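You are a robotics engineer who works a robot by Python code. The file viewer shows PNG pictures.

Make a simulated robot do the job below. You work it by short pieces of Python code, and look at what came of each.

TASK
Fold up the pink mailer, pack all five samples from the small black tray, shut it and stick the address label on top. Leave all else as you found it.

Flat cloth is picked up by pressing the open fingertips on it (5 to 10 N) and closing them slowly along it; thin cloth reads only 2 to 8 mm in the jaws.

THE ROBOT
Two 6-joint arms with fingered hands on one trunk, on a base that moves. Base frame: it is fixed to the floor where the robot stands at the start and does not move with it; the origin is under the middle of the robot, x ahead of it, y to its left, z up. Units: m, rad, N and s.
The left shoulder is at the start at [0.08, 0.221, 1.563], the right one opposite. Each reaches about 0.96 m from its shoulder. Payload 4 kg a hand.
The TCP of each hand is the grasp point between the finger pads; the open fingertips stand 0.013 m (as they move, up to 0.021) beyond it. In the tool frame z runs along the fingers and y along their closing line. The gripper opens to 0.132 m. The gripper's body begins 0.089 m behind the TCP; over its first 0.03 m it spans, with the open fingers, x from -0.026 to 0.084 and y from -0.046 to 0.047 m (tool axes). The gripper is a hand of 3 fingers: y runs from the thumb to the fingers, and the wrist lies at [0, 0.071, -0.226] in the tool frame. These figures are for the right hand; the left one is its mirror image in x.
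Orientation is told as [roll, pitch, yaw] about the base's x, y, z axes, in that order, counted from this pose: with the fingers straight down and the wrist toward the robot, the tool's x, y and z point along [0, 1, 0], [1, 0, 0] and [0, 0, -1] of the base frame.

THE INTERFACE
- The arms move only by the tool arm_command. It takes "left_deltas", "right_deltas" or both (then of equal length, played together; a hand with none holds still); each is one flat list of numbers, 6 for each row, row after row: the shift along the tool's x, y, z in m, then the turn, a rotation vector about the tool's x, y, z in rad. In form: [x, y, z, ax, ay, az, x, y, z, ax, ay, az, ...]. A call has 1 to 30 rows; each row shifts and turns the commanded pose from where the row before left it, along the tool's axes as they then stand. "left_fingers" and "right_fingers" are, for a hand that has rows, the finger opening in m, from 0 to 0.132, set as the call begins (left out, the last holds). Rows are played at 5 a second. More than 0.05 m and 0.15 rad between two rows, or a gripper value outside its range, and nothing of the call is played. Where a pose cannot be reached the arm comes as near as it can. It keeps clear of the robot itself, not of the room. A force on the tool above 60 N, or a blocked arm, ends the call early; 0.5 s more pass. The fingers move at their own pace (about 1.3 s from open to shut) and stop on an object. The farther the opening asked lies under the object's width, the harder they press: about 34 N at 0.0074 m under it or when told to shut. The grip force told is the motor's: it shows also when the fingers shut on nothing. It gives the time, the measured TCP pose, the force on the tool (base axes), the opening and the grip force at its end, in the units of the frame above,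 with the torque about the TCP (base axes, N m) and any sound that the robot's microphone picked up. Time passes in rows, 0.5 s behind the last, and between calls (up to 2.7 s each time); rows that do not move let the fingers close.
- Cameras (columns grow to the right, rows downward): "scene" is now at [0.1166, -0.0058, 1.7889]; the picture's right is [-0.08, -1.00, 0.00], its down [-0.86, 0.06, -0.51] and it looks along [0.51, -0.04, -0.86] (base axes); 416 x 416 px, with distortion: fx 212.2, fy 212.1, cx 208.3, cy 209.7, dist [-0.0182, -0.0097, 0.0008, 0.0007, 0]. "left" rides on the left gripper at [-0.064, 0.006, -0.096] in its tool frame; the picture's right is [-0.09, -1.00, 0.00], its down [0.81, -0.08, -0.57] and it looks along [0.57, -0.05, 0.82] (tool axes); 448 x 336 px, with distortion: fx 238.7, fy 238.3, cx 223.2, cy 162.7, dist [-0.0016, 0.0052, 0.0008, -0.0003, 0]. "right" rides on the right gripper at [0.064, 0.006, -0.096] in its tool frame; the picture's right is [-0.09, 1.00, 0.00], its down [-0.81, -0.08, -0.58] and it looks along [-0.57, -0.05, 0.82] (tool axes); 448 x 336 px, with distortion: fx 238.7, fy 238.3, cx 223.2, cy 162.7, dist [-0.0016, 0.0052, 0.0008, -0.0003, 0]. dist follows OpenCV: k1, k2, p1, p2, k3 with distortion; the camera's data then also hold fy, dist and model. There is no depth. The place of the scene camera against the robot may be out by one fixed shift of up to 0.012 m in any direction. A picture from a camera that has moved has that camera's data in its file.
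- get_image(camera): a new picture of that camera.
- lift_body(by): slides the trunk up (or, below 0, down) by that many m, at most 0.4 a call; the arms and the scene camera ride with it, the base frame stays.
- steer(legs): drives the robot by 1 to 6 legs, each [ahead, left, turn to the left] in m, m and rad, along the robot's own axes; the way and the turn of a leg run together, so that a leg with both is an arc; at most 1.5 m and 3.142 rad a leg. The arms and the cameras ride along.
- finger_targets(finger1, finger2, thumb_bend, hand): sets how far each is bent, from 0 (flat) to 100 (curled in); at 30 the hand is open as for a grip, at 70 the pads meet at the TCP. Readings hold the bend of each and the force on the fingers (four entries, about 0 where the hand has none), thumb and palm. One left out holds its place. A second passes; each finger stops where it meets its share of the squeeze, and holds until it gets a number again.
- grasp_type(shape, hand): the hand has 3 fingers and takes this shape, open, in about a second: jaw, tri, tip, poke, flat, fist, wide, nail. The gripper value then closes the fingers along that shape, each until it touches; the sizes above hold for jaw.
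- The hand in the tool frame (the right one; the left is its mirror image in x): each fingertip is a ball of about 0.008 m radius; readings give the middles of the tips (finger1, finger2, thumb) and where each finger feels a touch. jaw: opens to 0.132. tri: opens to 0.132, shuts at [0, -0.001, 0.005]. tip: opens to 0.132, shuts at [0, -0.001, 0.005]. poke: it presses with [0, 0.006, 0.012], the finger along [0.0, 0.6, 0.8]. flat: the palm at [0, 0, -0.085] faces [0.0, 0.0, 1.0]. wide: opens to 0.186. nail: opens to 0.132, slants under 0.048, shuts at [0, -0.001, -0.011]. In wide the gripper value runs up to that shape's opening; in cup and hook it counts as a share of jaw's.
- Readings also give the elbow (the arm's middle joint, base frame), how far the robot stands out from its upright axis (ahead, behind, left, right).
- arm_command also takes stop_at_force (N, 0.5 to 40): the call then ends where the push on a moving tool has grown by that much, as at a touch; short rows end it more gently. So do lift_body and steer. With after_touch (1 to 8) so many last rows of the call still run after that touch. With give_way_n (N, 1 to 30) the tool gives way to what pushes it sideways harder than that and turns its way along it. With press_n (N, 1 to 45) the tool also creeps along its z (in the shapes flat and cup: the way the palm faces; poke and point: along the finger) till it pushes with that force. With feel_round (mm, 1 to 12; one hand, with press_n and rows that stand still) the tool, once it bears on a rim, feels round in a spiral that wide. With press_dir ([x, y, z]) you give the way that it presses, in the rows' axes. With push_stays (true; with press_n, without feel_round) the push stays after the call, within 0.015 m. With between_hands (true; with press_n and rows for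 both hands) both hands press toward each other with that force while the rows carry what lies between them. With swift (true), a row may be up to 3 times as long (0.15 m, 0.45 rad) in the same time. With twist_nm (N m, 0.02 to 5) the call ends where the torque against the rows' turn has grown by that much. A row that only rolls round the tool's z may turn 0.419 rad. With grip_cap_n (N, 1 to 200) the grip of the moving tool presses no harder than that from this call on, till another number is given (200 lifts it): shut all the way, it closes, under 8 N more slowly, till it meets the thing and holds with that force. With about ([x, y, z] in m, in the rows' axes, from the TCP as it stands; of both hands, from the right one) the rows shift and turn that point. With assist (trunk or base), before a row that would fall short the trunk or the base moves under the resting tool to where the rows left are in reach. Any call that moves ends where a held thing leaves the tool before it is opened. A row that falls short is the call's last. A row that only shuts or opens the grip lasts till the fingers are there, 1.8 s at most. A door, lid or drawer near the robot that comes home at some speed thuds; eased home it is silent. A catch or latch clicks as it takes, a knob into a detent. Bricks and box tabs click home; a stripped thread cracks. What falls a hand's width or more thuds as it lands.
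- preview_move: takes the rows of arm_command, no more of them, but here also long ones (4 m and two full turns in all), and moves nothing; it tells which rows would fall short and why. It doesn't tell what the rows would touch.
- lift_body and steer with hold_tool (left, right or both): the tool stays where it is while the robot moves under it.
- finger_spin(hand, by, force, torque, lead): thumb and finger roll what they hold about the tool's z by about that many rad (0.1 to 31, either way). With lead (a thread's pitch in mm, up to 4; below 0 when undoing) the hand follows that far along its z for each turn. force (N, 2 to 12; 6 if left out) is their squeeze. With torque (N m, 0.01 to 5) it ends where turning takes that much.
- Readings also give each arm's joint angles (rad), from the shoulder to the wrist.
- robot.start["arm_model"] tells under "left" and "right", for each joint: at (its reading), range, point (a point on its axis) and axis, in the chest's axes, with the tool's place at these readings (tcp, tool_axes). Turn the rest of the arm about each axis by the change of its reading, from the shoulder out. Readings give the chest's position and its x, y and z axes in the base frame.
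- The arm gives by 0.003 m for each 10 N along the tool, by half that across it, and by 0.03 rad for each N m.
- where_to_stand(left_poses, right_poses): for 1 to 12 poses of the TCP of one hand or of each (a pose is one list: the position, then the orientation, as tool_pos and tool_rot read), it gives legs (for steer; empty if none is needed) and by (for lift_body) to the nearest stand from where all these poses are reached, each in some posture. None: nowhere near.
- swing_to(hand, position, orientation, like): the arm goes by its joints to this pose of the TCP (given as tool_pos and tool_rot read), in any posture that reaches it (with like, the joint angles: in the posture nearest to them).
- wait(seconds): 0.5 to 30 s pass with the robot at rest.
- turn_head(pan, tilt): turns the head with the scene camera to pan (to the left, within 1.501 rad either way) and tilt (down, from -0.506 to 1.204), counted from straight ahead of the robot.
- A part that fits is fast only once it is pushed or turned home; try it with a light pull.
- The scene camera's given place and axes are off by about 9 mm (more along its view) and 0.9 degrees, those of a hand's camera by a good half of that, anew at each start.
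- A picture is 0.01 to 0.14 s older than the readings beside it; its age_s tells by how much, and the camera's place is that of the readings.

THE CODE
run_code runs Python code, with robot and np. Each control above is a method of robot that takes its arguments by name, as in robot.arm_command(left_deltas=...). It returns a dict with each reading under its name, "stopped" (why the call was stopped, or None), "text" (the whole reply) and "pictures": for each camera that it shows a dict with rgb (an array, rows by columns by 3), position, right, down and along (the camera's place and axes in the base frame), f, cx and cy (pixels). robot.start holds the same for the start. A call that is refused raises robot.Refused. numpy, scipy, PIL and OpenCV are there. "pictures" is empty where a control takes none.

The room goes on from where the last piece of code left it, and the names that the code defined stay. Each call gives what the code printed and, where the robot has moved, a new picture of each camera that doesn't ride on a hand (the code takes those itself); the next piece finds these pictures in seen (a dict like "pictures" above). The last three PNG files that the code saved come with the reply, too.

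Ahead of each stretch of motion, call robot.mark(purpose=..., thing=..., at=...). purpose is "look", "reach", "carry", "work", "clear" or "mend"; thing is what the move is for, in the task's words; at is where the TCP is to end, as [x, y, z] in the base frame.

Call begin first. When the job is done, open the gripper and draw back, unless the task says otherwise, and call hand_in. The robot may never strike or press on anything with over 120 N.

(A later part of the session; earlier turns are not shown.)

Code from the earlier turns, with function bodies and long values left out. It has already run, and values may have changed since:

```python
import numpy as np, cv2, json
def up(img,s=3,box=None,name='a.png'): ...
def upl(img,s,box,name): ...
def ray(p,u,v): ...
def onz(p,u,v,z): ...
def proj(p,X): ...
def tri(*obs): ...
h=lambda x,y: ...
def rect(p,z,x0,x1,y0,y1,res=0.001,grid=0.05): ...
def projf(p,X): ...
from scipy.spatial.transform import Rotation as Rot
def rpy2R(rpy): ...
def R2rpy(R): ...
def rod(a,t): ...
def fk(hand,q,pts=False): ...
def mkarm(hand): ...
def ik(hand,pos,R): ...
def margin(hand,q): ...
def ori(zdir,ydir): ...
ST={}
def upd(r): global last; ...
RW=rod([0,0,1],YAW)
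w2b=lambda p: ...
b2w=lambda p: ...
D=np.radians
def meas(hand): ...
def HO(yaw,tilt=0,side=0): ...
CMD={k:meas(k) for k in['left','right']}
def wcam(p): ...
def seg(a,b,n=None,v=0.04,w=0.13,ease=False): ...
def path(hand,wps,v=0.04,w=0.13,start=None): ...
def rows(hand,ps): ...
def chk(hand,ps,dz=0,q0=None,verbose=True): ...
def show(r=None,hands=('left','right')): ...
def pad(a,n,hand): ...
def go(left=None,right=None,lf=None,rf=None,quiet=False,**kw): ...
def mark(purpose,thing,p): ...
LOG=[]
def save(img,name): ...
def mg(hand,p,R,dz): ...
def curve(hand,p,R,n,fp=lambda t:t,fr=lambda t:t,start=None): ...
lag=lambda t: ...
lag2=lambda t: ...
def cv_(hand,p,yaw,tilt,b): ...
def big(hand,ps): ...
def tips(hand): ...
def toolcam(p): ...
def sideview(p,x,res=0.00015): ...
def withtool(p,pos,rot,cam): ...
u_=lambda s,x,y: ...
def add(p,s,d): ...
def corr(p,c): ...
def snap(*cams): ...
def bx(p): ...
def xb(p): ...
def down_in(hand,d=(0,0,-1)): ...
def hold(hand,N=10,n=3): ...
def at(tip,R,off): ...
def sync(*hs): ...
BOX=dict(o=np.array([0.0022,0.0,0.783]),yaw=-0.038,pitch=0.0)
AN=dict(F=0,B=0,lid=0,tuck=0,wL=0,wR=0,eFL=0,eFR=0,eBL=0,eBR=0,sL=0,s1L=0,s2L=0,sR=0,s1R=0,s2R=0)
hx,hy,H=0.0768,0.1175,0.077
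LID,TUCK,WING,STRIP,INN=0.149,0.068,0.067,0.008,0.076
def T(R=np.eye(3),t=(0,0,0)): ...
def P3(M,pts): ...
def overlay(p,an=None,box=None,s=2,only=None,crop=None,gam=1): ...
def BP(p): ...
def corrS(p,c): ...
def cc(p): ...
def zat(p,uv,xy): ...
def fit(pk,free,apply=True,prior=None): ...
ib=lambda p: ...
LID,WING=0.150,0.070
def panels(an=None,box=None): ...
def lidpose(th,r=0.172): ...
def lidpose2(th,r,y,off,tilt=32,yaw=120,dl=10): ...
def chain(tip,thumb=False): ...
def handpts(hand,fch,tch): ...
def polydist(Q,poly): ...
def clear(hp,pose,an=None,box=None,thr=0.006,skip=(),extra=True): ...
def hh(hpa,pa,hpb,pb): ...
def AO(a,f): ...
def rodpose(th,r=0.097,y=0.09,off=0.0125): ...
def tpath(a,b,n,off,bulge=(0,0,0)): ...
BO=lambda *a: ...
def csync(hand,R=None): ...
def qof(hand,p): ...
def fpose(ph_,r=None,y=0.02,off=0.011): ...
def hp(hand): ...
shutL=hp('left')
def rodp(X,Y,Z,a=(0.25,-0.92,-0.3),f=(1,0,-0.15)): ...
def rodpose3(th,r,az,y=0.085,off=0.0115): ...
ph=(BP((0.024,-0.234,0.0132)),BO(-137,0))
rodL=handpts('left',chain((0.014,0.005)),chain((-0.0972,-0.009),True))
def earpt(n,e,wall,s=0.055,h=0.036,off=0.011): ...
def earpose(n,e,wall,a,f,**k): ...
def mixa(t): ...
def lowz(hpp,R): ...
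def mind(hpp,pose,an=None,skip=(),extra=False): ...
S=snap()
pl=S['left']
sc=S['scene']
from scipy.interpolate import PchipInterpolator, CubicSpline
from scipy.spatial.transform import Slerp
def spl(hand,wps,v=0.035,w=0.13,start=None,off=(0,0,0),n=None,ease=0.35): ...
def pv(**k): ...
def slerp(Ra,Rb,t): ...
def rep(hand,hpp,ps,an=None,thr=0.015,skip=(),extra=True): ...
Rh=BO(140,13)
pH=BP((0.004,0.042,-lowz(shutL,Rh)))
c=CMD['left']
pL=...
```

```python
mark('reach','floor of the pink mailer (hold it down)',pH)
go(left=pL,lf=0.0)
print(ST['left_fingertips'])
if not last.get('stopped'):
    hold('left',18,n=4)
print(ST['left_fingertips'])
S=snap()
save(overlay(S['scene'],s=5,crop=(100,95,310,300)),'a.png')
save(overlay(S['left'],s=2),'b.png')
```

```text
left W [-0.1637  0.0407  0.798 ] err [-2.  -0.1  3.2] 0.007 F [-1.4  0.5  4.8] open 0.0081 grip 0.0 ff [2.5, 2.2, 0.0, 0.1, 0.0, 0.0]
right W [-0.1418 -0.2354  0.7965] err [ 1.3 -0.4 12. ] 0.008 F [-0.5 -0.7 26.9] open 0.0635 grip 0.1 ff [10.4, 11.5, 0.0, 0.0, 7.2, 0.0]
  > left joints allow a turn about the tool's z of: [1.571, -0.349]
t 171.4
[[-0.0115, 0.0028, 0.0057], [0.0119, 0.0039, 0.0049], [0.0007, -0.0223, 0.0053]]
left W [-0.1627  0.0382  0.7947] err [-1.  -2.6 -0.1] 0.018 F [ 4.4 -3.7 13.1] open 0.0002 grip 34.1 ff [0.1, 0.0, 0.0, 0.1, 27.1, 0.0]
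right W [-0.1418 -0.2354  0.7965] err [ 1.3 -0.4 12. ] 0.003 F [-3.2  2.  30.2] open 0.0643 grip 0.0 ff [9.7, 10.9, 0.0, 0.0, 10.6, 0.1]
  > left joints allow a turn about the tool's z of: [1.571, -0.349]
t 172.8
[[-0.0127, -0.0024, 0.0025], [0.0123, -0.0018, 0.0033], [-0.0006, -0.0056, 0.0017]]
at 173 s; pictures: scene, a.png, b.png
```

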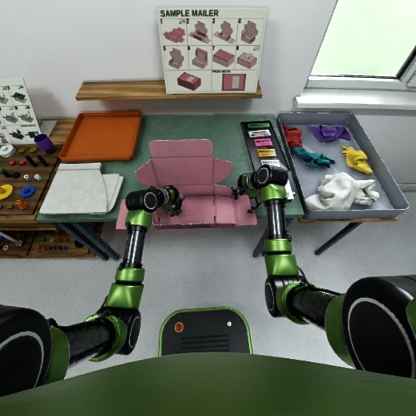

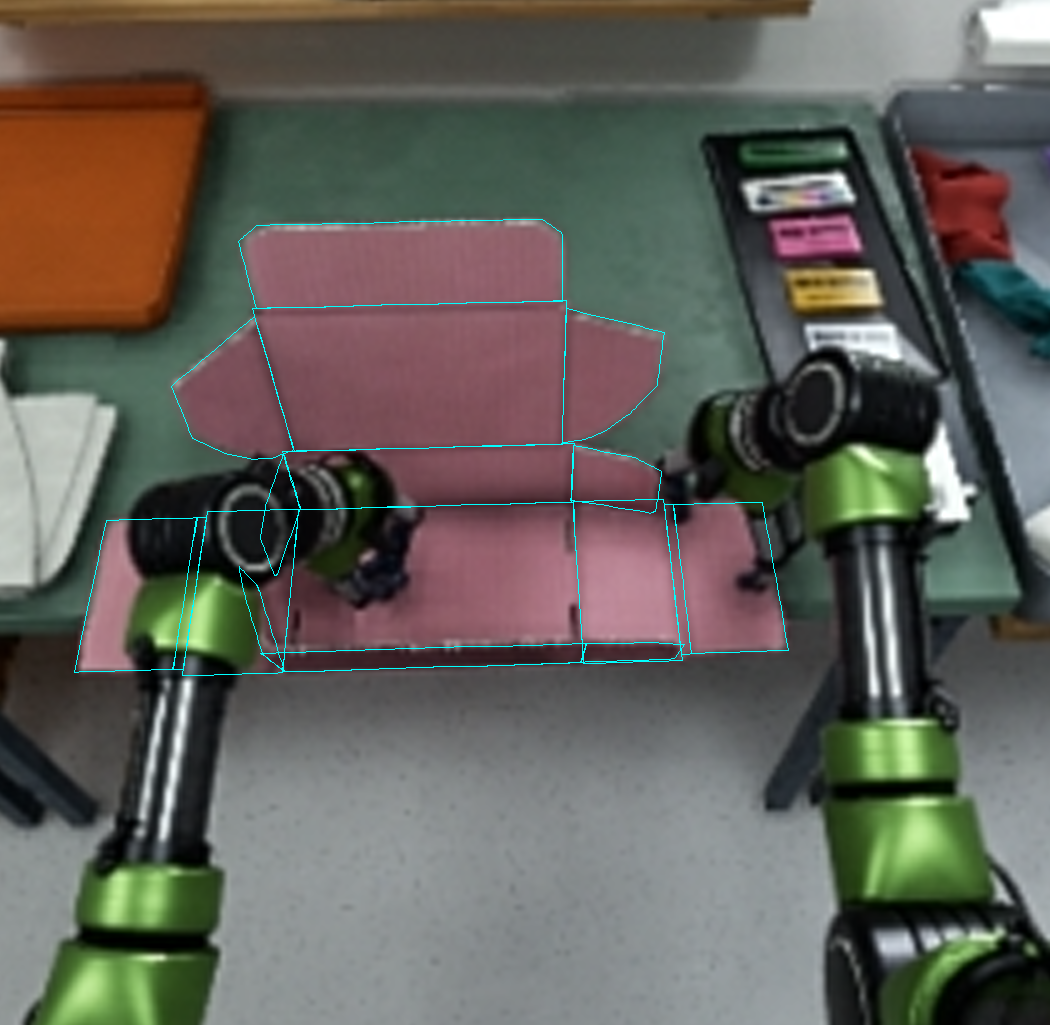

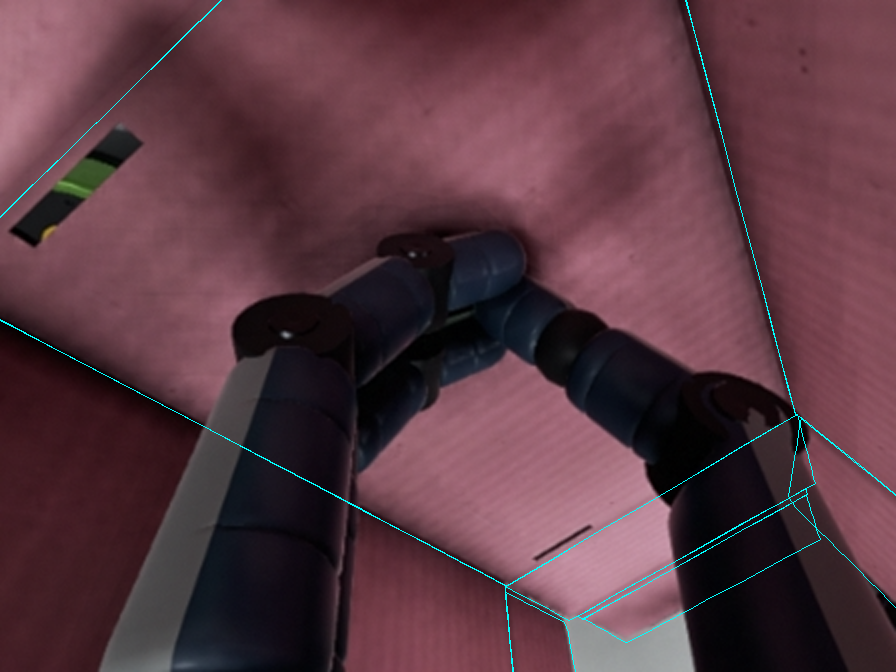

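```python
def EO(al,yw=0):
    return rod([0,0,1],BOX['yaw']+D(yw))@ori(np.array([0,np.sin(D(al)),-np.cos(D(al))]),np.array([-1.,0,0]))
def jawpts(hand,op):
    y=op/2+0.008;z=np.interp(y,[0.008,0.04,0.0745,0.097,0.101],[0.005,0.0055,0.005,-0.009,-0.013])
    return handpts(hand,chain((y,z)),chain((y,z),True))
wideR=jawpts('right',0.186);midR=jawpts('right',0.04)
for al in(35,45,55):
  for yw in(0,8):
    R=EO(al,yw)
    pa=at(BP((-0.008,-0.160,0.032)),R,(0,0,-0.013));pc=at(BP((-0.003,-0.088,0.03)),R,(0,0,0.005))
    print(al,yw,mg('right',*pa,0),mg('right',*pc,0),clear(wideR,pa,thr=0.02),'|',clear(midR,pc,dict(eBR=130,eFR=130,F=85),thr=0.02),hh(midR,pc,shutL,meas('left')))
print(ST['right_joint angles'])
```

```text
35 0  0.02(-3.0)  0.19(-2.8) ['eFR/f2m -9'] | ['base/f1d 15', 'eFR/f2d -8', 'eBR/thm 15', 'table/f1d 19'] f2d-f2d 96
35 8 -0.13(-3.1)  0.02(-3.0) ['eFR/f1m -9'] | ['base/f1d 15', 'eFR/f2d -5', 'eBR/thp 10', 'sR/f1d 20', 'table/f1d 18'] thm-thp 100
45 0 -0.05(-3.1)  0.11(-2.9) ['eFR/f2m -9'] | ['base/f1d 13', 'eFR/f2d -7', 'eBR/thm 16', 'table/f1d 17'] f2d-f2d 97
45 8 -0.10( 3.1) -0.05(-3.0) ['eFR/f1m -9'] | ['base/f1d 13', 'eFR/f2d -4', 'eBR/thm 14', 'sR/f1d 19', 'table/f1d 17'] f2d-f2d 101
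55 0 -0.13(-3.1) -0.00(-3.0) ['eFR/f2m -9', 's2R/cam 12', 'table/cam 14'] | ['base/f1d 12', 'eFR/f2d -5', 'eBR/thm 18', 'table/f1d 16'] f2d-f2d 99
55 8 -0.04( 3.0) -0.13(-3.1) ['eFR/f1m -9', 's2R/cam 12', 'table/cam 14'] | ['base/f1d 12', 'eFR/f2d -3', 'eBR/thm 15', 'sR/f1d 19', 'table/f1d 15'] f2d-f2d 103
[0.035, 0.162, 0.0, 1.737, 0.466, -1.374, 2.419]
at 173 s; pictures: none, as the robot has not moved
```

```python
def jawpts(hand,op):
    y=op/2+0.008;z=np.interp(y,[0.008,0.04,0.0745,0.097,0.101],[0.005,0.0055,0.005,-0.009,-0.013])
    return handpts(hand,chain((y,z)),chain((-y,z),True))
wideR=jawpts('right',0.186);midR=jawpts('right',0.04)
print([ (j['range']) for j in robot.start['arm_model']['right']['joints']] if 'joints' in robot.start['arm_model']['right'] else robot.start['arm_model']['right'])
def EO(al,yw=0,be=0,sg=-1):
    return rod([0,0,1],BOX['yaw']+D(yw))@rod([0,1,0],D(be))@ori(np.array([0,np.sin(D(al)),-np.cos(D(al))]),np.array([float(sg),0,0]))
for sg in(-1,1):
 for al in(25,40,55,70):
  for be in(-25,0,25):
   for yw in(0,12) if sg<0 else(0,-12):
    R=EO(al,yw,be,sg)
    pa=at(BP((-0.008,-0.160,0.035)),R,(0,0,-0.013));pc=at(BP((-0.003,-0.088,0.03)),R,(0,0,0.005))
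    print(sg,al,be,yw,mg('right',*pa,0),mg('right',*pc,0))
```

```text
{'at': [0.20019, 0.67841, 0.0, 0.662, -0.14207, -2.02231, -0.21677], 'range': [[-1.8675, 1.8675], [-1.15192, 2.16421], [0.0, 0.0], [0.03491, 2.56563], [-2.86234, 2.86234], [-2.00713, 2.00713], [-3.00197, 3.00197]], 'point': [[0.0742, -0.2211, 0.104], [0.0746, -0.2211, 0.0004], [0.1441, -0.2351, -0.087], [0.3351, -0.2737, -0.2669], [0.4312, -0.2932, -0.3285], [0.6533, -0.3382, -0.3808], [0.6086, -0.3382, -0.4347]], 'axis': [[0.0035, 0.0002, -1.0], [-0.1989, -0.98, -0.0009], [0.0, 0.0, 0.0], [-0.1989, -0.98, -0.0009], [0.9549, -0.1936, -0.2251], [-0.1657, -0.9766, 0.1371], [-0.6384, 0.0002, -0.7697]], 'slides': [False, False, False, False, False, False, False], 'tcp': [0.5839, -0.3382, -0.6068], 'tool_axes': [[0.0001, 1.0, 0.0002], [1.0, -0.0001, 0.0057], [0.0057, 0.0002, -1.0]]}
-1 25 -25 0 -0.11( 3.1)  0.18(-2.8)
-1 25 -25 12  0.27( 2.7)  0.03( 3.0)
-1 25 0 0  0.08(-2.9)  0.25(-2.8)
-1 25 0 12 -0.12( 3.1) -0.00(-3.0)
-1 25 25 0  0.20(-2.8)  0.32(-2.7)
-1 25 25 12  0.01(-3.0)  0.13(-2.9)
-1 40 -25 0  0.26( 2.7)  0.03( 3.0)
-1 40 -25 12  0.44( 2.6)  0.31( 2.7)
-1 40 0 0 -0.01(-3.0)  0.15(-2.8)
-1 40 0 12 -0.07( 3.1) -0.08(-3.1)
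-1 40 25 0  0.24(-2.8)  0.36(-2.6)
-1 40 25 12  0.06(-2.9)  0.16(-2.8)
-1 55 -25 0  0.47( 2.5)  0.41( 2.6)
-1 55 -25 12  0.53( 2.5)  0.49( 2.5)
-1 55 0 0 -0.12(-3.1) -0.00(-3.0)
-1 55 0 12 -0.00( 3.0) -0.09( 3.1)
-1 55 25 0  0.25(-2.8)  0.35(-2.6)
-1 55 25 12  0.08(-2.9)  0.17(-2.8)
-1 70 -25 0  0.59( 2.4)  0.62( 2.4)
-1 70 -25 12  0.59( 2.4)  0.60( 2.4)
-1 70 0 0 -0.02( 3.0) -0.08( 3.1)
-1 70 0 12  0.07( 2.9)  0.03( 3.0)
-1 70 25 0  0.23(-2.8)  0.31(-2.7)
-1 70 25 12  0.08(-2.9)  0.14(-2.9)
1 25 -25 0 -0.13( 0.0) -0.09( 0.2)
1 25 -25 -12 -0.05( 0.2) -0.00( 0.4)
1 25 0 0 -0.40( 0.2) -0.34( 0.3)
1 25 0 -12 -0.31( 0.4) -0.25( 0.6)
1 25 25 0 -0.48( 0.3) -0.38( 0.3)
1 25 25 -12 -0.43( 0.5) -0.34( 0.6)
1 40 -25 0 -0.12(-0.2) -0.06(-0.0)
1 40 -25 -12 -0.02( 0.0)  0.05( 0.2)
1 40 0 0 -0.36( 0.1) -0.29( 0.2)
1 40 0 -12 -0.26( 0.3) -0.18( 0.4)
1 40 25 0 -0.44( 0.2) -0.35( 0.3)
1 40 25 -12 -0.37( 0.5) -0.28( 0.5)
1 55 -25 0 -0.13(-0.4) -0.06(-0.3)
1 55 -25 -12 -0.01(-0.2)  0.08(-0.1)
1 55 0 0 -0.33(-0.1) -0.25(-0.0)
1 55 0 -12 -0.21( 0.1) -0.12( 0.2)
1 55 25 0 -0.40( 0.1) -0.31( 0.1)
1 55 25 -12 -0.32( 0.3) -0.22( 0.4)
1 70 -25 0 -0.15(-0.6) -0.07(-0.5)
1 70 -25 -12 -0.03(-0.5)  0.07(-0.4)
1 70 0 0 -0.30(-0.3) -0.22(-0.3)
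1 70 0 -12 -0.19(-0.1) -0.09(-0.1)
1 70 25 0    --          --      
1 70 25 -12 -0.28( 0.2) -0.18( 0.2)
at 173 s; pictures: none, as the robot has not moved
```

```python
def q7(hand,p,R,dz=0):
    C=np.array(ST['chest axes']).T;cp=np.array(ST['chest position'])+[0,0,dz]
    s=ik(hand,C.T@(w2b(p)-cp),C.T@RW@R)
    if not s:return None,-9
    q=s[0] if s[0][5]<0 else s[1]
    return q,margin(hand,q)
for al in(45,52,60):
  for be in(-8,-12,-16):
   for yw in(0,5):
    R=EO(al,yw,be)
    pa=at(BP((-0.008,-0.160,0.038)),R,(0,0,-0.013));q,m=q7('right',*pa)
    tp=[ib(pa[0]+R@np.array(t)).round(3) for t in((0.012,0.101,-0.013),(-0.012,0.101,-0.013),(0,-0.101,-0.013))]
    if q[6]>0 and m>0.03:print(al,be,yw,'%.2f %.2f'%(q[6],m),*tp,clear(wideR,pa,thr=0.02))
print()
for al in(45,52,60):
  for be in(-15,-20,-25):
   for yw in(0,5,10):
    R=EO(al,yw,be)
    pc=at(BP((-0.003,-0.092,0.033)),R,(0,0,0.005));q,m=q7('right',*pc)
    tp=[ib(pc[0]+R@np.array(t)).round(3) for t in((0.012,0.028,0.005),(-0.012,0.028,0.005),(0,-0.028,0.005))]
    if q[6]>0 and m>0.08:print(al,be,yw,'%.2f %.2f'%(q[6],m),*tp,clear(midR,pc,dict(eBR=130,eFR=130,F=85),thr=0.02))
```

```text
45 -12 5 2.94 0.06 [-0.104 -0.177  0.009] [-0.109 -0.16   0.025] [ 0.09  -0.151  0.059] ['eFR/f2m -8', 'eBR/thm -9', 'sR/f1m 15', 's1R/f1m 20']
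45 -16 0 2.93 0.07 [-0.103 -0.168  0.002] [-0.107 -0.152  0.018] [ 0.089 -0.16   0.066] ['eFR/f1m -10', 'eBR/thm -9', 'sR/f1m 10', 's1R/f1m 19']
45 -16 5 2.85 0.15 [-0.102 -0.177  0.002] [-0.108 -0.16   0.018] [ 0.089 -0.152  0.066] ['eFR/f2m -10', 'eBR/thm -10', 'wR/thd 19', 'sR/f1m 10', 's1R/f1m 15', 's2R/f1m 19']
52 -8 5 2.96 0.04 [-0.106 -0.176  0.015] [-0.11  -0.161  0.033] [ 0.092 -0.151  0.052] ['eFR/f2m -9', 'eBR/thm -9', 'sR/f1m 19']
52 -12 0 2.94 0.07 [-0.105 -0.167  0.008] [-0.109 -0.153  0.026] [ 0.091 -0.16   0.059] ['eFR/f1m -10', 'eBR/thm -9', 'sR/f1m 14']
52 -12 5 2.87 0.13 [-0.104 -0.176  0.008] [-0.109 -0.161  0.026] [ 0.09  -0.151  0.059] ['eFR/f2m -8', 'eBR/thm -10', 'sR/f1m 13', 's1R/f1m 18']
52 -16 0 2.83 0.17 [-0.102 -0.167  0.001] [-0.108 -0.153  0.019] [ 0.089 -0.16   0.066] ['eFR/f1m -10', 'eBR/thm -8', 'sR/f1m 8', 's1R/f1m 17']
52 -16 5 2.78 0.22 [-0.101 -0.176  0.001] [-0.108 -0.161  0.019] [ 0.089 -0.152  0.066] ['eFR/f2m -10', 'eBR/thm -9', 'wR/thd 20', 'sR/f1m 7', 's1R/f1m 13', 's2R/f1m 17']
60 -8 0 2.95 0.06 [-0.107 -0.166  0.014] [-0.109 -0.154  0.034] [ 0.092 -0.16   0.052] ['eFR/f1m -10', 'eBR/thm -9', 'sR/f1m 17', 's2R/cam 7', 'table/cam 9']
60 -8 5 2.90 0.10 [-0.106 -0.175  0.014] [-0.11  -0.163  0.034] [ 0.092 -0.151  0.052] ['eFR/f2m -9', 'eBR/thm -9', 'sR/f1m 16', 's2R/cam 7', 'table/cam 9']
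60 -12 0 2.85 0.16 [-0.105 -0.166  0.007] [-0.109 -0.154  0.027] [ 0.091 -0.16   0.059] ['eFR/f1m -10', 'eBR/thm -9', 'sR/f1m 11', 's1R/f1m 18', 's2R/cam 7', 'table/cam 9']
60 -12 5 2.81 0.20 [-0.104 -0.174  0.007] [-0.109 -0.163  0.027] [ 0.09  -0.151  0.059] ['eFR/f2m -8', 'eBR/thm -10', 'sR/f1m 11', 's1R/f1m 15', 's2R/cam 7', 'table/cam 9']
60 -16 0 2.74 0.26 [-0.102 -0.166  0.   ] [-0.108 -0.154  0.02 ] [ 0.089 -0.16   0.066] ['eFR/f1m -10', 'eBR/thm -8', 'sR/f1m 6', 's1R/f1m 14', 's2R/cam 6', 'table/cam 9']
60 -16 5 2.71 0.29 [-0.101 -0.174  0.   ] [-0.108 -0.163  0.02 ] [ 0.089 -0.152  0.066] ['eFR/f2m -9', 'eBR/thm -8', 'wR/thd 20', 'sR/f1m 5', 's1R/f1m 10', 's2R/cam 6', 'table/cam 9']

45 -15 10 2.92 0.08 [-0.026 -0.105  0.018] [-0.033 -0.089  0.034] [ 0.024 -0.087  0.04 ] ['base/f1d 9', 'eFR/f2d -1', 'eBR/thd 3', 'sR/f1d 13', 'table/f1d 12']
45 -20 5 2.88 0.12 [-0.026 -0.102  0.015] [-0.033 -0.086  0.031] [ 0.023 -0.09   0.043] ['base/f1d 7', 'F/f2p 15', 'eFR/f2d -3', 'eBR/thd 5', 'sR/f1d 13', 'table/f1d 10']
45 -20 10 2.79 0.21 [-0.025 -0.104  0.015] [-0.033 -0.089  0.031] [ 0.023 -0.087  0.043] ['base/f1d 7', 'F/f2p 19', 'eFR/f2d -1', 'eBR/thd 4', 'sR/f1d 12', 'table/f1d 10']
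45 -25 0 2.82 0.18 [-0.025 -0.1    0.013] [-0.032 -0.084  0.029] [ 0.022 -0.092  0.045] ['base/f1d 5', 'F/f2p 10', 'eFR/f2m -5', 'eBR/thd 7', 'sR/f1d 12', 'table/f1d 8']
45 -25 5 2.72 0.28 [-0.024 -0.102  0.013] [-0.033 -0.086  0.029] [ 0.022 -0.09   0.045] ['base/f1d 5', 'F/f2p 13', 'eFR/f2d -3', 'eBR/thd 6', 'sR/f1d 11', 'table/f1d 8']
45 -25 10 2.65 0.35 [-0.023 -0.104  0.013] [-0.033 -0.089  0.029] [ 0.022 -0.088  0.045] ['base/f1d 5', 'F/f2p 17', 'eFR/f2d -1', 'eBR/thd 4', 'sR/f1d 10', 'table/f1d 8']
52 -15 5 2.90 0.10 [-0.027 -0.102  0.017] [-0.033 -0.087  0.035] [ 0.024 -0.09   0.04 ] ['base/f1d 8', 'eFR/f2d -2', 'eBR/thd 5', 'sR/f1d 14', 'table/f1d 11']
52 -15 10 2.84 0.17 [-0.026 -0.104  0.017] [-0.033 -0.09   0.035] [ 0.024 -0.087  0.04 ] ['base/f1d 8', 'eFR/f2d -0', 'eBR/thd 3', 'sR/f1d 13', 'table/f1d 11']
52 -20 0 2.83 0.17 [-0.026 -0.099  0.015] [-0.033 -0.085  0.032] [ 0.023 -0.092  0.043] ['base/f1d 6', 'F/f2p 14', 'eFR/f2d -4', 'eBR/thd 7', 'sR/f1m 13', 'table/f1d 9']
52 -20 5 2.76 0.24 [-0.025 -0.101  0.015] [-0.033 -0.087  0.032] [ 0.023 -0.09   0.043] ['base/f1d 6', 'F/f2p 18', 'eFR/f2d -2', 'eBR/thd 5', 'sR/f1d 12', 'table/f1d 9']
52 -20 10 2.71 0.30 [-0.024 -0.103  0.015] [-0.033 -0.09   0.032] [ 0.023 -0.087  0.043] ['base/f1d 6', 'eFR/f2d -1', 'eBR/thd 4', 'sR/f1d 11', 'table/f1d 9']
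52 -25 0 2.66 0.34 [-0.024 -0.099  0.013] [-0.032 -0.085  0.03 ] [ 0.022 -0.092  0.045] ['base/f1d 4', 'F/f2p 12', 'eFR/f2d -4', 'eBR/thd 7', 'sR/f1m 10', 'table/f1d 7']
52 -25 5 2.61 0.40 [-0.024 -0.101  0.013] [-0.033 -0.087  0.03 ] [ 0.022 -0.09   0.045] ['base/f1d 4', 'F/f2p 16', 'eFR/f2d -2', 'eBR/thd 6', 'sR/f1m 9', 'table/f1d 7']
52 -25 10 2.57 0.44 [-0.023 -0.103  0.013] [-0.033 -0.09   0.03 ] [ 0.022 -0.088  0.045] ['base/f1d 4', 'eFR/f2d -1', 'eBR/thd 4', 'sR/f1d 8', 'table/f1d 7']
60 -15 0 2.84 0.16 [-0.027 -0.098  0.016] [-0.033 -0.086  0.036] [ 0.024 -0.092  0.04 ] ['base/f1d 8', 'F/f2p 18', 'eFR/f2d -3', 'eBR/thd 6', 'sR/f1m 13', 's1R/cam 16', 's2R/cam 10', 'table/f1d 11']
60 -15 5 2.79 0.21 [-0.027 -0.1    0.016] [-0.033 -0.089  0.036] [ 0.024 -0.09   0.04 ] ['base/f1d 8', 'eFR/f2d -1', 'eBR/thd 5', 'sR/f1d 13', 's1R/cam 16', 's2R/cam 10', 'table/f1d 10']
60 -15 10 2.75 0.25 [-0.026 -0.102  0.016] [-0.033 -0.091  0.036] [ 0.024 -0.087  0.04 ] ['base/f1d 8', 'eFR/f2d 1', 'eBR/thd 3', 'sR/f1d 12', 's1R/cam 16', 's2R/cam 10', 'table/f1d 10']
60 -20 0 2.68 0.32 [-0.026 -0.098  0.014] [-0.033 -0.086  0.033] [ 0.023 -0.092  0.043] ['base/f1d 6', 'F/f2p 17', 'eFR/f2d -3', 'eBR/thd 7', 'sR/f1m 10', 's1R/cam 16', 's2R/cam 10', 'table/f1d 8']
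60 -20 5 2.65 0.35 [-0.025 -0.1    0.014] [-0.033 -0.089  0.033] [ 0.023 -0.09   0.043] ['base/f1d 6', 'eFR/f2d -1', 'eBR/thd 5', 'sR/f1m 10', 's1R/cam 16', 's2R/cam 10', 'table/f1d 8']
60 -20 10 2.62 0.38 [-0.024 -0.102  0.014] [-0.033 -0.091  0.033] [ 0.023 -0.087  0.043] ['base/f1d 6', 'eFR/f2d 0', 'eBR/thd 4', 'sR/f1d 9', 's1R/cam 15', 's2R/cam 10', 'table/f1d 8']
60 -25 0 2.52 0.48 [-0.024 -0.098  0.012] [-0.033 -0.086  0.031] [ 0.022 -0.092  0.045] ['base/f1d 4', 'F/f2p 15', 'eFR/f2d -3', 'eBR/thd 7', 'sR/f1m 7', 's1R/cam 16', 's2R/cam 9', 'table/f1d 6']
60 -25 5 2.50 0.50 [-0.023 -0.1    0.012] [-0.033 -0.089  0.031] [ 0.022 -0.09   0.045] ['base/f1d 4', 'F/f2m 20', 'eFR/f2d -2', 'eBR/thd 6', 'sR/f1m 6', 's1R/cam 16', 's2R/cam 9', 'table/f1d 6']
60 -25 10 2.49 0.51 [-0.023 -0.102  0.012] [-0.033 -0.091  0.031] [ 0.022 -0.088  0.045] ['base/f1d 4', 'eFR/f2d 0', 'eBR/thd 4', 'sR/f1m 6', 's1R/cam 15', 's2R/cam 9', 'table/f1d 6']
at 173 s; pictures: none, as the robot has not moved
```

```python
csync('right',ph[1]);print(ib(CMD['right'][0]))
eA=at(BP((-0.008,-0.175,0.040)),EO(52,4,-10),(0,0,-0.013))
eB=at(BP((-0.005,-0.137,0.036)),EO(52,7,-14),(0,0,0.005))
eD=at(BP((-0.001,-0.090,0.036)),EO(52,9,-17),(0,0,0.005))
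eP=(eA[0]-eA[1][:,2]*0.04,eA[1])
for p in(eP,eA,eB,eD):print(ib(p[0]).round(3),q7('right',*p)[0][6].round(2),round(q7('right',*p)[1],2))
c=CMD['right']
pR=spl('right',[(c[0]+[-0.004,-0.004,0.04],slerp(c[1],eP[1],0.06)),(c[0]+[-0.02,-0.005,0.072],slerp(c[1],eP[1],0.5)),eP],v=0.03,w=0.12)
j64=jawpts('right',0.064)
rep('right',j64,pR,thr=0.02)
for op in(0.064,0.1,0.13,0.16,0.186):print(op,clear(jawpts('right',op),eP,thr=0.025))
print(clear(wideR,eA,thr=0.02))
print(pv(right=pR+[eA]))
```

```text
[ 2.51554914e-02 -2.34012400e-01 -6.66666667e-05]
[-0.009 -0.196  0.056] 2.94 0.06
[-0.007 -0.165  0.032] 2.91 0.09
[-0.005 -0.141  0.039] 2.84 0.16
[-0.001 -0.094  0.039] 2.81 0.19
0 [ 0.023 -0.236  0.021] ['eBR/thm 7', 'sR/thd 13', 's1R/thd 9', 's2R/f1d 7', 'table/f1d 9']
1 [ 0.021 -0.238  0.04 ] ['eBR/thm 11']
2 [ 0.018 -0.238  0.05 ] ['eBR/thm 16']
right n 12 min margin 0.06 at 11 max step 0.07 q end [ 0.29  0.02  0.    1.73  1.07 -1.14  2.94]
0.064 ['eBR/thd 23']
0.1 ['eFR/f2d 15', 'eBR/thd 7']
0.13 ['eFR/f2d -0', 'eBR/thd -4', 'sR/f1d 25', 's1R/f1d 24', 's2R/f1d 24']
0.16 ['eFR/f2d 1', 'eBR/thd 10']
0.186 ['eFR/f2d 15']
['eFR/f2m -8', 'eBR/thm -4', 'sR/f1m 18']
{'right': 'ok'}
at 173 s; pictures: scene
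```

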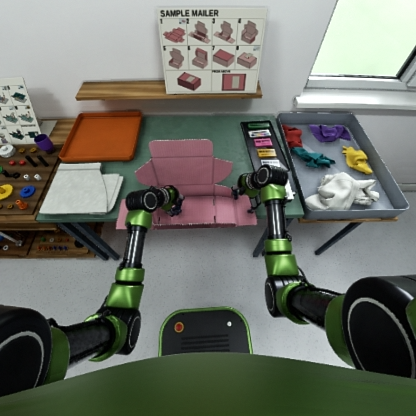

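```python
eP=(eA[0]-eA[1][:,2]*0.062,eA[1])
pR=spl('right',[(c[0]+[-0.004,-0.004,0.045],slerp(c[1],eP[1],0.08)),(c[0]+[-0.02,-0.003,0.072],slerp(c[1],eP[1],0.55)),eP],v=0.03,w=0.12)
rep('right',j64,pR,thr=0.02)
print([clear(jawpts('right',op),eP,thr=0.025) for op in(0.1,0.13,0.16)],pv(right=pR))
mark('reach','right ears of the pink mailer',eA[0])
go(right=pR)
if not last.get('stopped'):
    upd(robot.grasp_type(shape='wide',hand='right'));show()
print(ST['right_fingertips'])
S=snap()
save(overlay(S['scene'],s=5,crop=(100,95,310,300)),'a.png')
save(overlay(S['right'],s=2),'b.png')
```

```text
0 [ 0.024 -0.236  0.022] ['eBR/thm 7', 'sR/thd 13', 's1R/thd 10', 's2R/f1d 7', 'table/f1d 10']
1 [ 0.022 -0.238  0.042] ['eBR/thm 11']
2 [ 0.019 -0.238  0.052] ['eBR/thm 16']
right n 12 min margin 0.05 at 11 max step 0.07 q end [ 0.33  0.03  0.    1.76  1.08 -1.2   2.95]
[['eFR/f2d 23', 'eBR/thd 21'], ['eFR/f2d 13', 'eBR/thd 17'], ['eFR/f2d 19']] {'right': 'ok'}
left W [-0.1617  0.0375  0.792 ] err [ 1.  -0.8 -2.7] 0.004 F [ 1.3 -4.3 17.3] open 0.0002 grip 33.5 ff [0.0, 0.0, 0.0, 0.0, 0.0, 0.0]
right W [-0.1797 -0.2137  0.8527] err [-1.6  1.3  0.5] 0.009 F [-0.6 -0.1  1. ] open 0.0637 grip 0.1 ff [0.0, 0.0, 0.1, 0.0, 0.1, 0.0]
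  > right joints allow a turn about the tool's z of: [0.0, -1.571]
t 176.4
left W [-0.1617  0.0375  0.792 ] err [ 1.  -0.8 -2.7] 0.004 F [ 1.7 -3.  16.5] open 0.0002 grip 34.2 ff [0.0, 0.1, 0.0, 0.0, 0.1, 0.0]
right W [-0.1798 -0.2136  0.8526] err [-1.7  1.3  0.4] 0.009 F [ 0.4  0.1 -0.8] open 0.1851 grip 0.1 ff [0.0, 0.0, 0.0, 0.1, 0.0, 0.0]
t 177.3
[[0.0109, 0.1024, -0.012], [-0.0125, 0.0995, -0.0108], [-0.0001, -0.1008, -0.0134]]
at 177 s; pictures: scene, a.png, b.png
```

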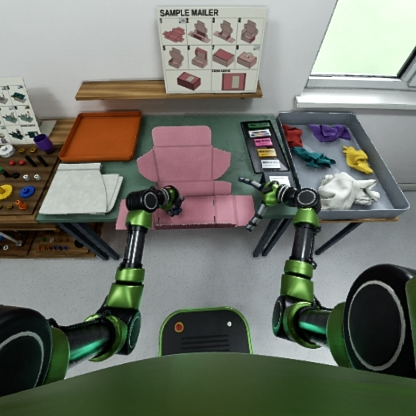

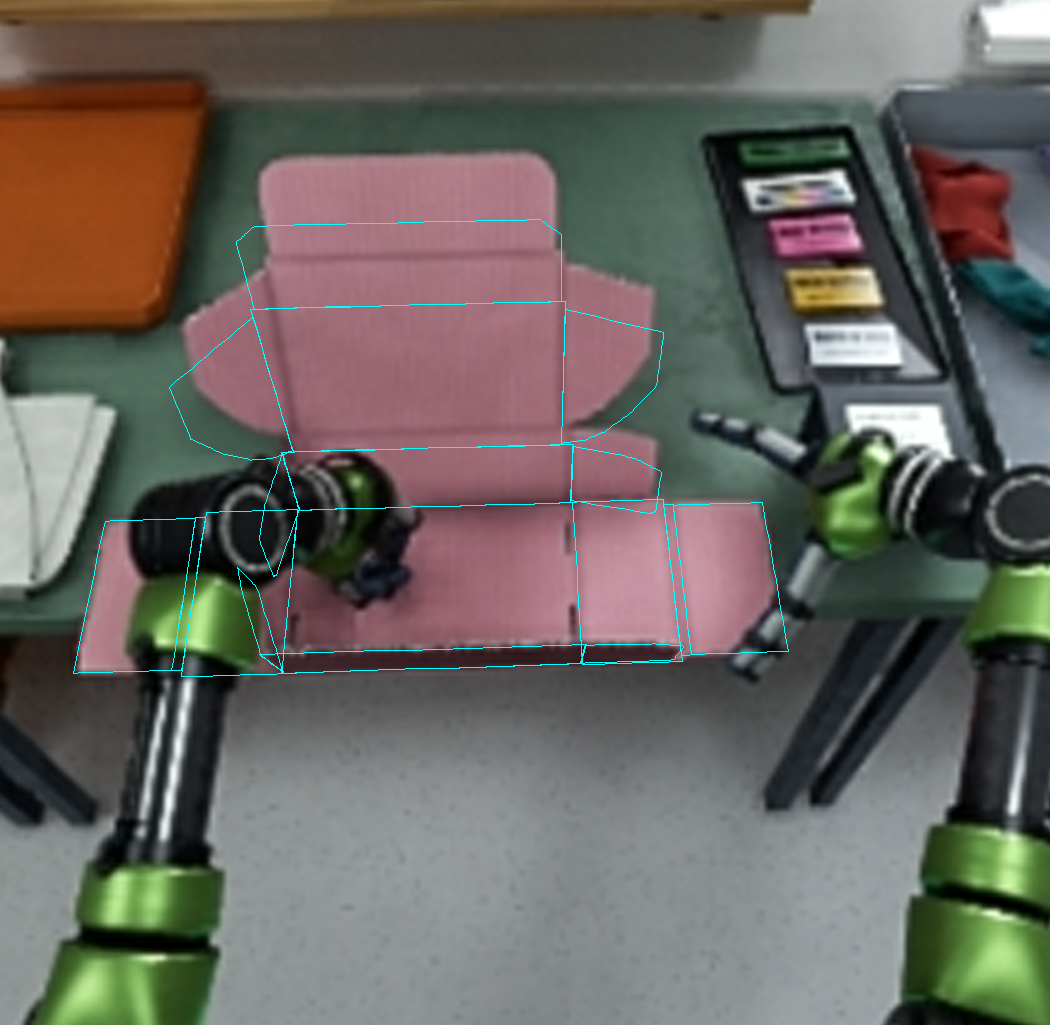

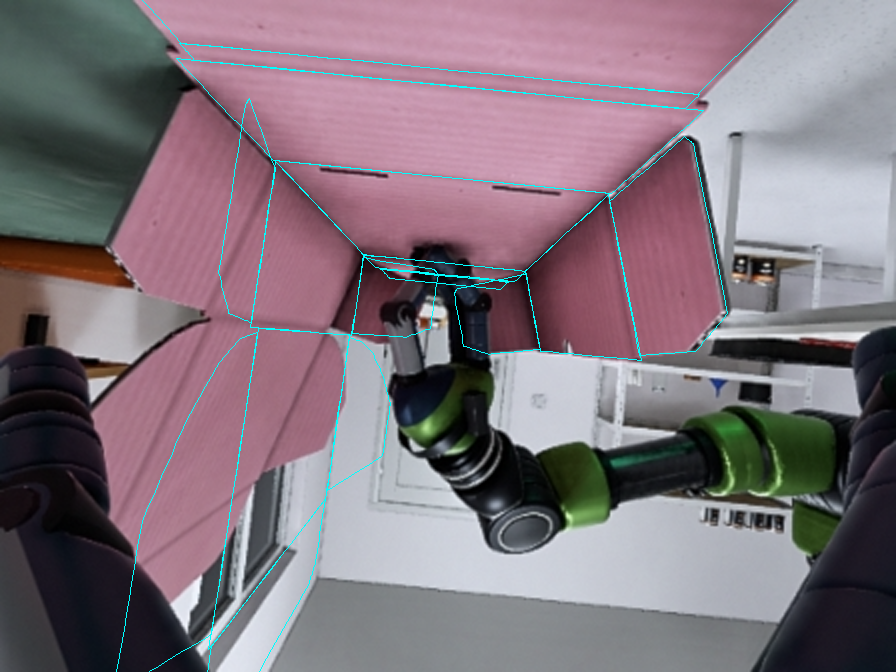

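```python
pr=S['right'];sc=S['scene']
print(panels()['eBR'][1],panels()['eFR'][1])
fit([(pr,2,'eBR',(0.073,0.060),(108,245)),(pr,2,'eBR',(0.073,0.005),(187,92)),(pr,2,'B',(H,-0.116),(207,316)),
     (pr,2,'eFR',(0.073,-0.060),(728,312)),(pr,2,'eFR',(0.073,-0.005),(692,138)),(pr,2,'F',(H,0.116),(640,358)),
     (pr,2,'base',(hx,-hy),(274,160)),(pr,2,'base',(-hx,-hy),(609,194)),(pr,2,'sR',(0.078,0.0775),(168,48)),(pr,2,'sR',(0.078,-0.0775),(708,104)),
     (sc,5,'lid',(LID,-0.1065),(560,255),(100,95)),(sc,5,'lid',(LID,0.1065),(268,260),(100,95)),(sc,5,'tuck',(TUCK,0),(410,154),(100,95))],['F','B','eBR','eFR','lid','tuck','ox','oy','yaw'])
save(overlay(S['scene'],s=5,crop=(100,95,310,300)),'a.png')
save(overlay(S['right'],s=2),'b.png')
```

```text
[[0.    0.003]
 [0.069 0.003]
 [0.073 0.007]
 [0.073 0.06 ]
 [0.05  0.072]
 [0.    0.075]] [[ 0.    -0.003]
 [ 0.069 -0.003]
 [ 0.073 -0.007]
 [ 0.073 -0.06 ]
 [ 0.05  -0.072]
 [ 0.    -0.075]]
{'F': 74.4, 'B': 72.6, 'eBR': 1.6, 'eFR': 0.7, 'lid': 0.8, 'tuck': -17.6, 'ox': -165.9, 'oy': -3.5, 'yaw': -0.4} res [ 0.8  3.  -0.8 -3.6 -1.7 -0.7 -0.3  0.5  0.2 -2.   0.6  0.9 -1.  -1.
  0.9 -1.2  1.2  2.5 -0.5  1.2  0.8 -0.4 -0.6 -0.  -0.3  0.1]
at 177 s; pictures: a.png, b.png
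```

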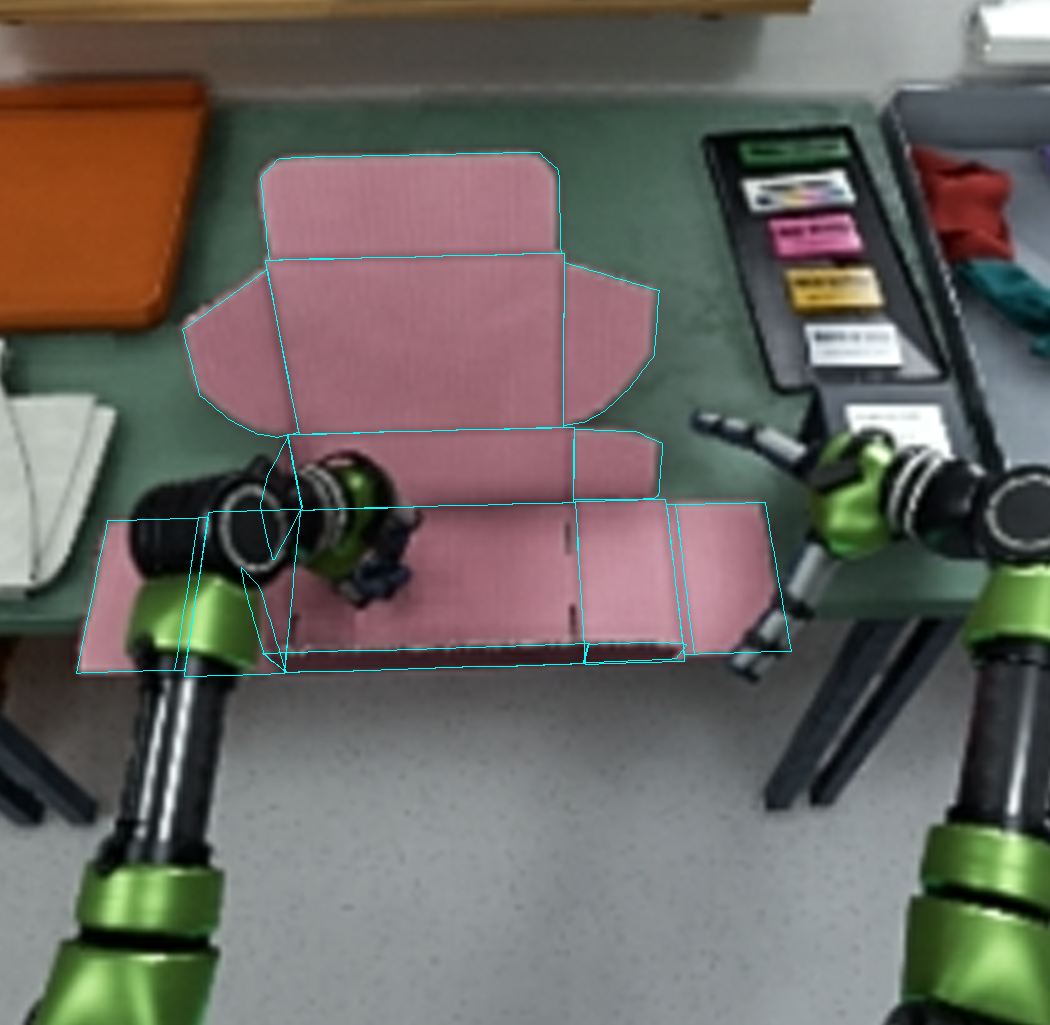

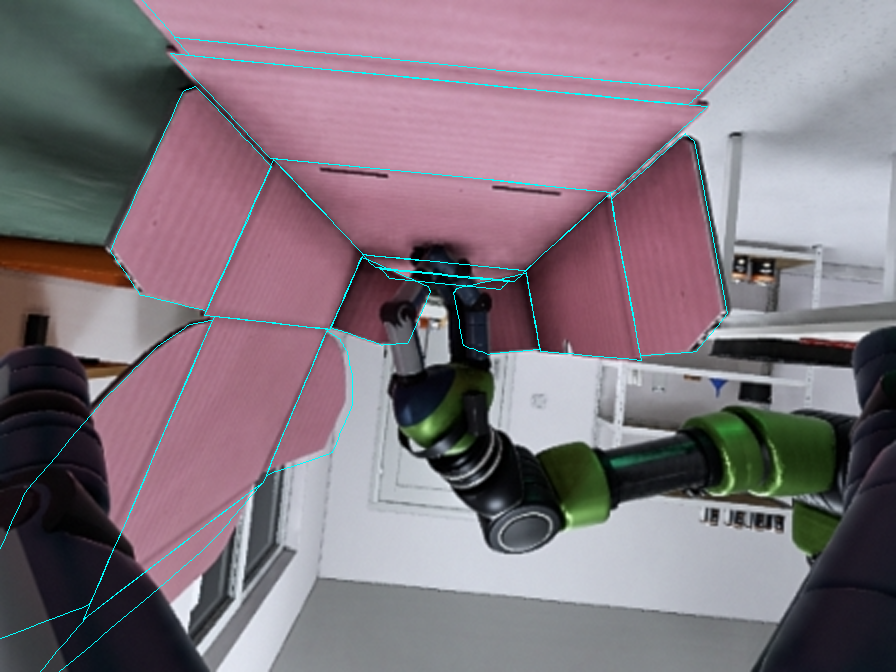

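```python
AN.update(tuck=0,lid=-3,eBR=1,eFR=0);BOX['o'][1]=-0.002
THW=np.array([0,-0.1008,-0.0134])
eA0=at(BP((0.116,-0.172,0.050)),EO(52,13,-8),THW)
eA1=at(BP((0.090,-0.168,0.055)),EO(52,11,-9),THW)
eA=at(BP((0.088,-0.164,0.056)),EO(52,3,-10),THW)
c=CMD['right']
e0=at(BP((0.117,-0.205,0.075)),EO(52,11,-9),THW)
pR=spl('right',[e0,eA0,eA1,eA],v=0.014,w=0.05,off=THW,ease=0.2)
wideR=hp('right')
for i,p in enumerate(pR):
    print(i,ib(p[0]+p[1]@THW).round(3),ib(p[0]+p[1]@np.array([0.012,0.101,-0.012])).round(3),ib(p[0]+p[1]@np.array([-0.012,0.101,-0.012])).round(3),clear(wideR,p,thr=0.012),clear(wideR,p,dict(B=88),thr=0.012,extra=False,skip=('eFR','sR')))
chk('right',pR);print(pv(right=pR))
```

```text
0 [ 0.099 -0.215  0.09 ] [-0.096 -0.242  0.046] [-0.101 -0.227  0.064] [] []
1 [ 0.11  -0.212  0.084] [-0.084 -0.245  0.041] [-0.09  -0.231  0.059] ['disp/cam -2'] []
2 [ 0.117 -0.207  0.077] [-0.077 -0.248  0.035] [-0.082 -0.234  0.054] ['disp/cam -14'] []
3 [ 0.117 -0.199  0.069] [-0.076 -0.244  0.028] [-0.082 -0.231  0.047] ['disp/cam -17'] []
4 [ 0.117 -0.186  0.059] [-0.076 -0.234  0.019] [-0.082 -0.22   0.037] ['eBR/thd 5', 's2R/f1d 11', 'disp/cam -18'] ['s2R/f1d 11']
5 [ 0.116 -0.175  0.051] [-0.076 -0.224  0.012] [-0.082 -0.211  0.031] ['eBR/thm -5', 's2R/f1d 5', 'disp/cam -13'] ['eBR/thm 9', 's2R/f1d 5']
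6 [ 0.112 -0.171  0.051] [-0.081 -0.219  0.012] [-0.086 -0.206  0.03 ] ['eFR/f2d 8', 'eBR/thm -9', 's2R/f1d 7', 'disp/cam -7'] ['eBR/thm 3', 's2R/f1d 7']
7 [ 0.095 -0.169  0.054] [-0.098 -0.214  0.013] [-0.104 -0.201  0.032] ['eFR/f2d 8', 'eBR/thd -9', 'disp/cam 9'] ['eBR/thm -10']
8 [ 0.089 -0.167  0.055] [-0.104 -0.207  0.013] [-0.11  -0.193  0.032] ['eFR/f2m 3', 'eBR/thd -4'] ['eBR/thd -7']
9 [ 0.089 -0.166  0.056] [-0.106 -0.198  0.012] [-0.111 -0.183  0.031] ['eFR/f2m -5', 'eBR/thd -3'] ['eBR/thd -8']
10 [ 0.088 -0.165  0.056] [-0.108 -0.189  0.012] [-0.112 -0.174  0.03 ] ['eFR/f2m -9', 'eBR/thd -3'] ['eBR/thd -9']
11 [ 0.088 -0.164  0.056] [-0.108 -0.181  0.011] [-0.112 -0.166  0.029] ['eFR/f2m -10', 'eBR/thd -3'] ['eBR/thd -9']
right n 12 min margin 0.07 at 11 max step 0.09 q end [ 0.2  -0.02  0.    1.7   1.06 -1.01  2.93]
{'right': 'ok'}
at 177 s; pictures: scene
```

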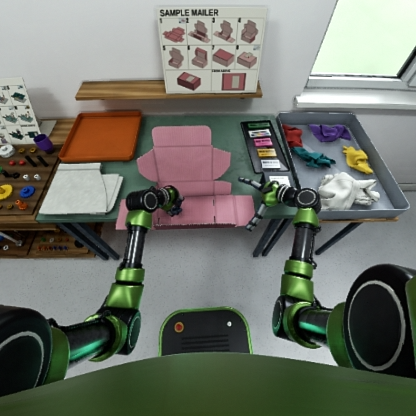

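```python
def boxedges(lo,hi):
    import itertools
    V=[np.array(v) for v in itertools.product(*zip(lo,hi))]
    return [(a,b) for i,a in enumerate(V) for b in V[i+1:] if (a!=b).sum()==1]
def drawl(im,p,segs,s,col=(0,255,255),o=(0,0)):
    for a,b in segs:
        uv=projf(p,np.linspace(a,b,12));uv2=(uv-np.array(o)+.5)*s-.5
        for j in range(11):
            if uv[j,0]>-900 and uv[j+1,0]>-900:cv2.line(im,tuple(np.round(uv2[j]).astype(int).tolist()),tuple(np.round(uv2[j+1]).astype(int).tolist()),col,1)
    return im
dc=np.array([-0.07,-0.39,0.82])
for i,p in enumerate(LOG):
    q=cc(p);uv=projf(q,dc[None])[0]
    if p['cam']!='scene' and 0<uv[0]<448 and 0<uv[1]<336:print(i,p['cam'],p['t'],uv.round(),np.linalg.norm(q['position']-dc).round(2))
print([(i,p['t']) for i,p in enumerate(LOG) if p['cam']=='scene'])
print(ib(meas('right')[0]+meas('right')[1]@np.array([0.068,0.006,-0.108])))
```

```text
1 left 11.0 [443. 221.] 0.63
4 left 14.4 [439. 308.] 0.56
8 left 24.1 [443. 293.] 0.51
14 left 31.4 [367. 266.] 0.73
23 left 45.3 [390. 280.] 0.72
26 left 46.7 [390. 280.] 0.72
28 left 48.5 [385. 295.] 0.65
30 left 52.2 [380. 289.] 0.65
33 left 55.8 [348. 250.] 0.64
36 left 56.8 [353. 250.] 0.65
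39 left 58.5 [358. 267.] 0.63
42 left 59.9 [360. 271.] 0.63
[(0, 11.0), (3, 14.4), (10, 25.9), (13, 31.4), (16, 37.1), (19, 40.5), (22, 45.3), (25, 46.7), (29, 52.2), (32, 55.8), (35, 56.8), (38, 58.5), (41, 59.9), (44, 64.0), (47, 71.2), (50, 72.6), (53, 74.2), (56, 76.7), (59, 83.3), (62, 89.7), (65, 91.9), (68, 97.0), (72, 110.9), (75, 123.1), (78, 142.0), (81, 143.4), (84, 143.4), (87, 146.6), (90, 157.7), (93, 157.7), (96, 167.2), (99, 172.8), (102, 177.3)]
[-0.01059446 -0.33898005  0.08134422]
at 177 s; pictures: none, as the robot has not moved
```

```python
def cropov(p,box,s,segs,gam=0.7):
    im=p['rgb'][box[1]:box[3],box[0]:box[2]];im=np.clip(255*(im/255.)**gam,0,255).astype(np.uint8)
    im=cv2.resize(im,None,fx=s,fy=s,interpolation=cv2.INTER_LANCZOS4).copy()
    return drawl(im,p,segs,s,o=box[:2])
E=boxedges((-0.13,-0.46,0.78),(-0.005,-0.32,0.85))
def around(p,P,r):
    u,v=projf(p,np.array([P]))[0];h,w=p['rgb'].shape[:2];x0=int(np.clip(u-r,0,w-2*r));y0=int(np.clip(v-r,0,h-2*r));return (x0,y0,x0+2*r,y0+2*r)
for i,nm,r in((0,'a',40),(36,'b',50),(13,'c',40)):
    p=cc(LOG[i]);bx=around(p,dc,r);print(i,bx,p['position'].round(2));s=400//r
    save(np.hstack([cropov(p,bx,s,[]),cropov(p,bx,s,E)]),nm+'.png')
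```

```text
0 (247, 196, 327, 276) [-0.39 -0.04  1.61]
36 (302, 200, 402, 300) [-0.16  0.23  0.99]
13 (237, 170, 317, 250) [-0.53 -0.06  1.61]
at 177 s; pictures: a.png, b.png, c.png
```

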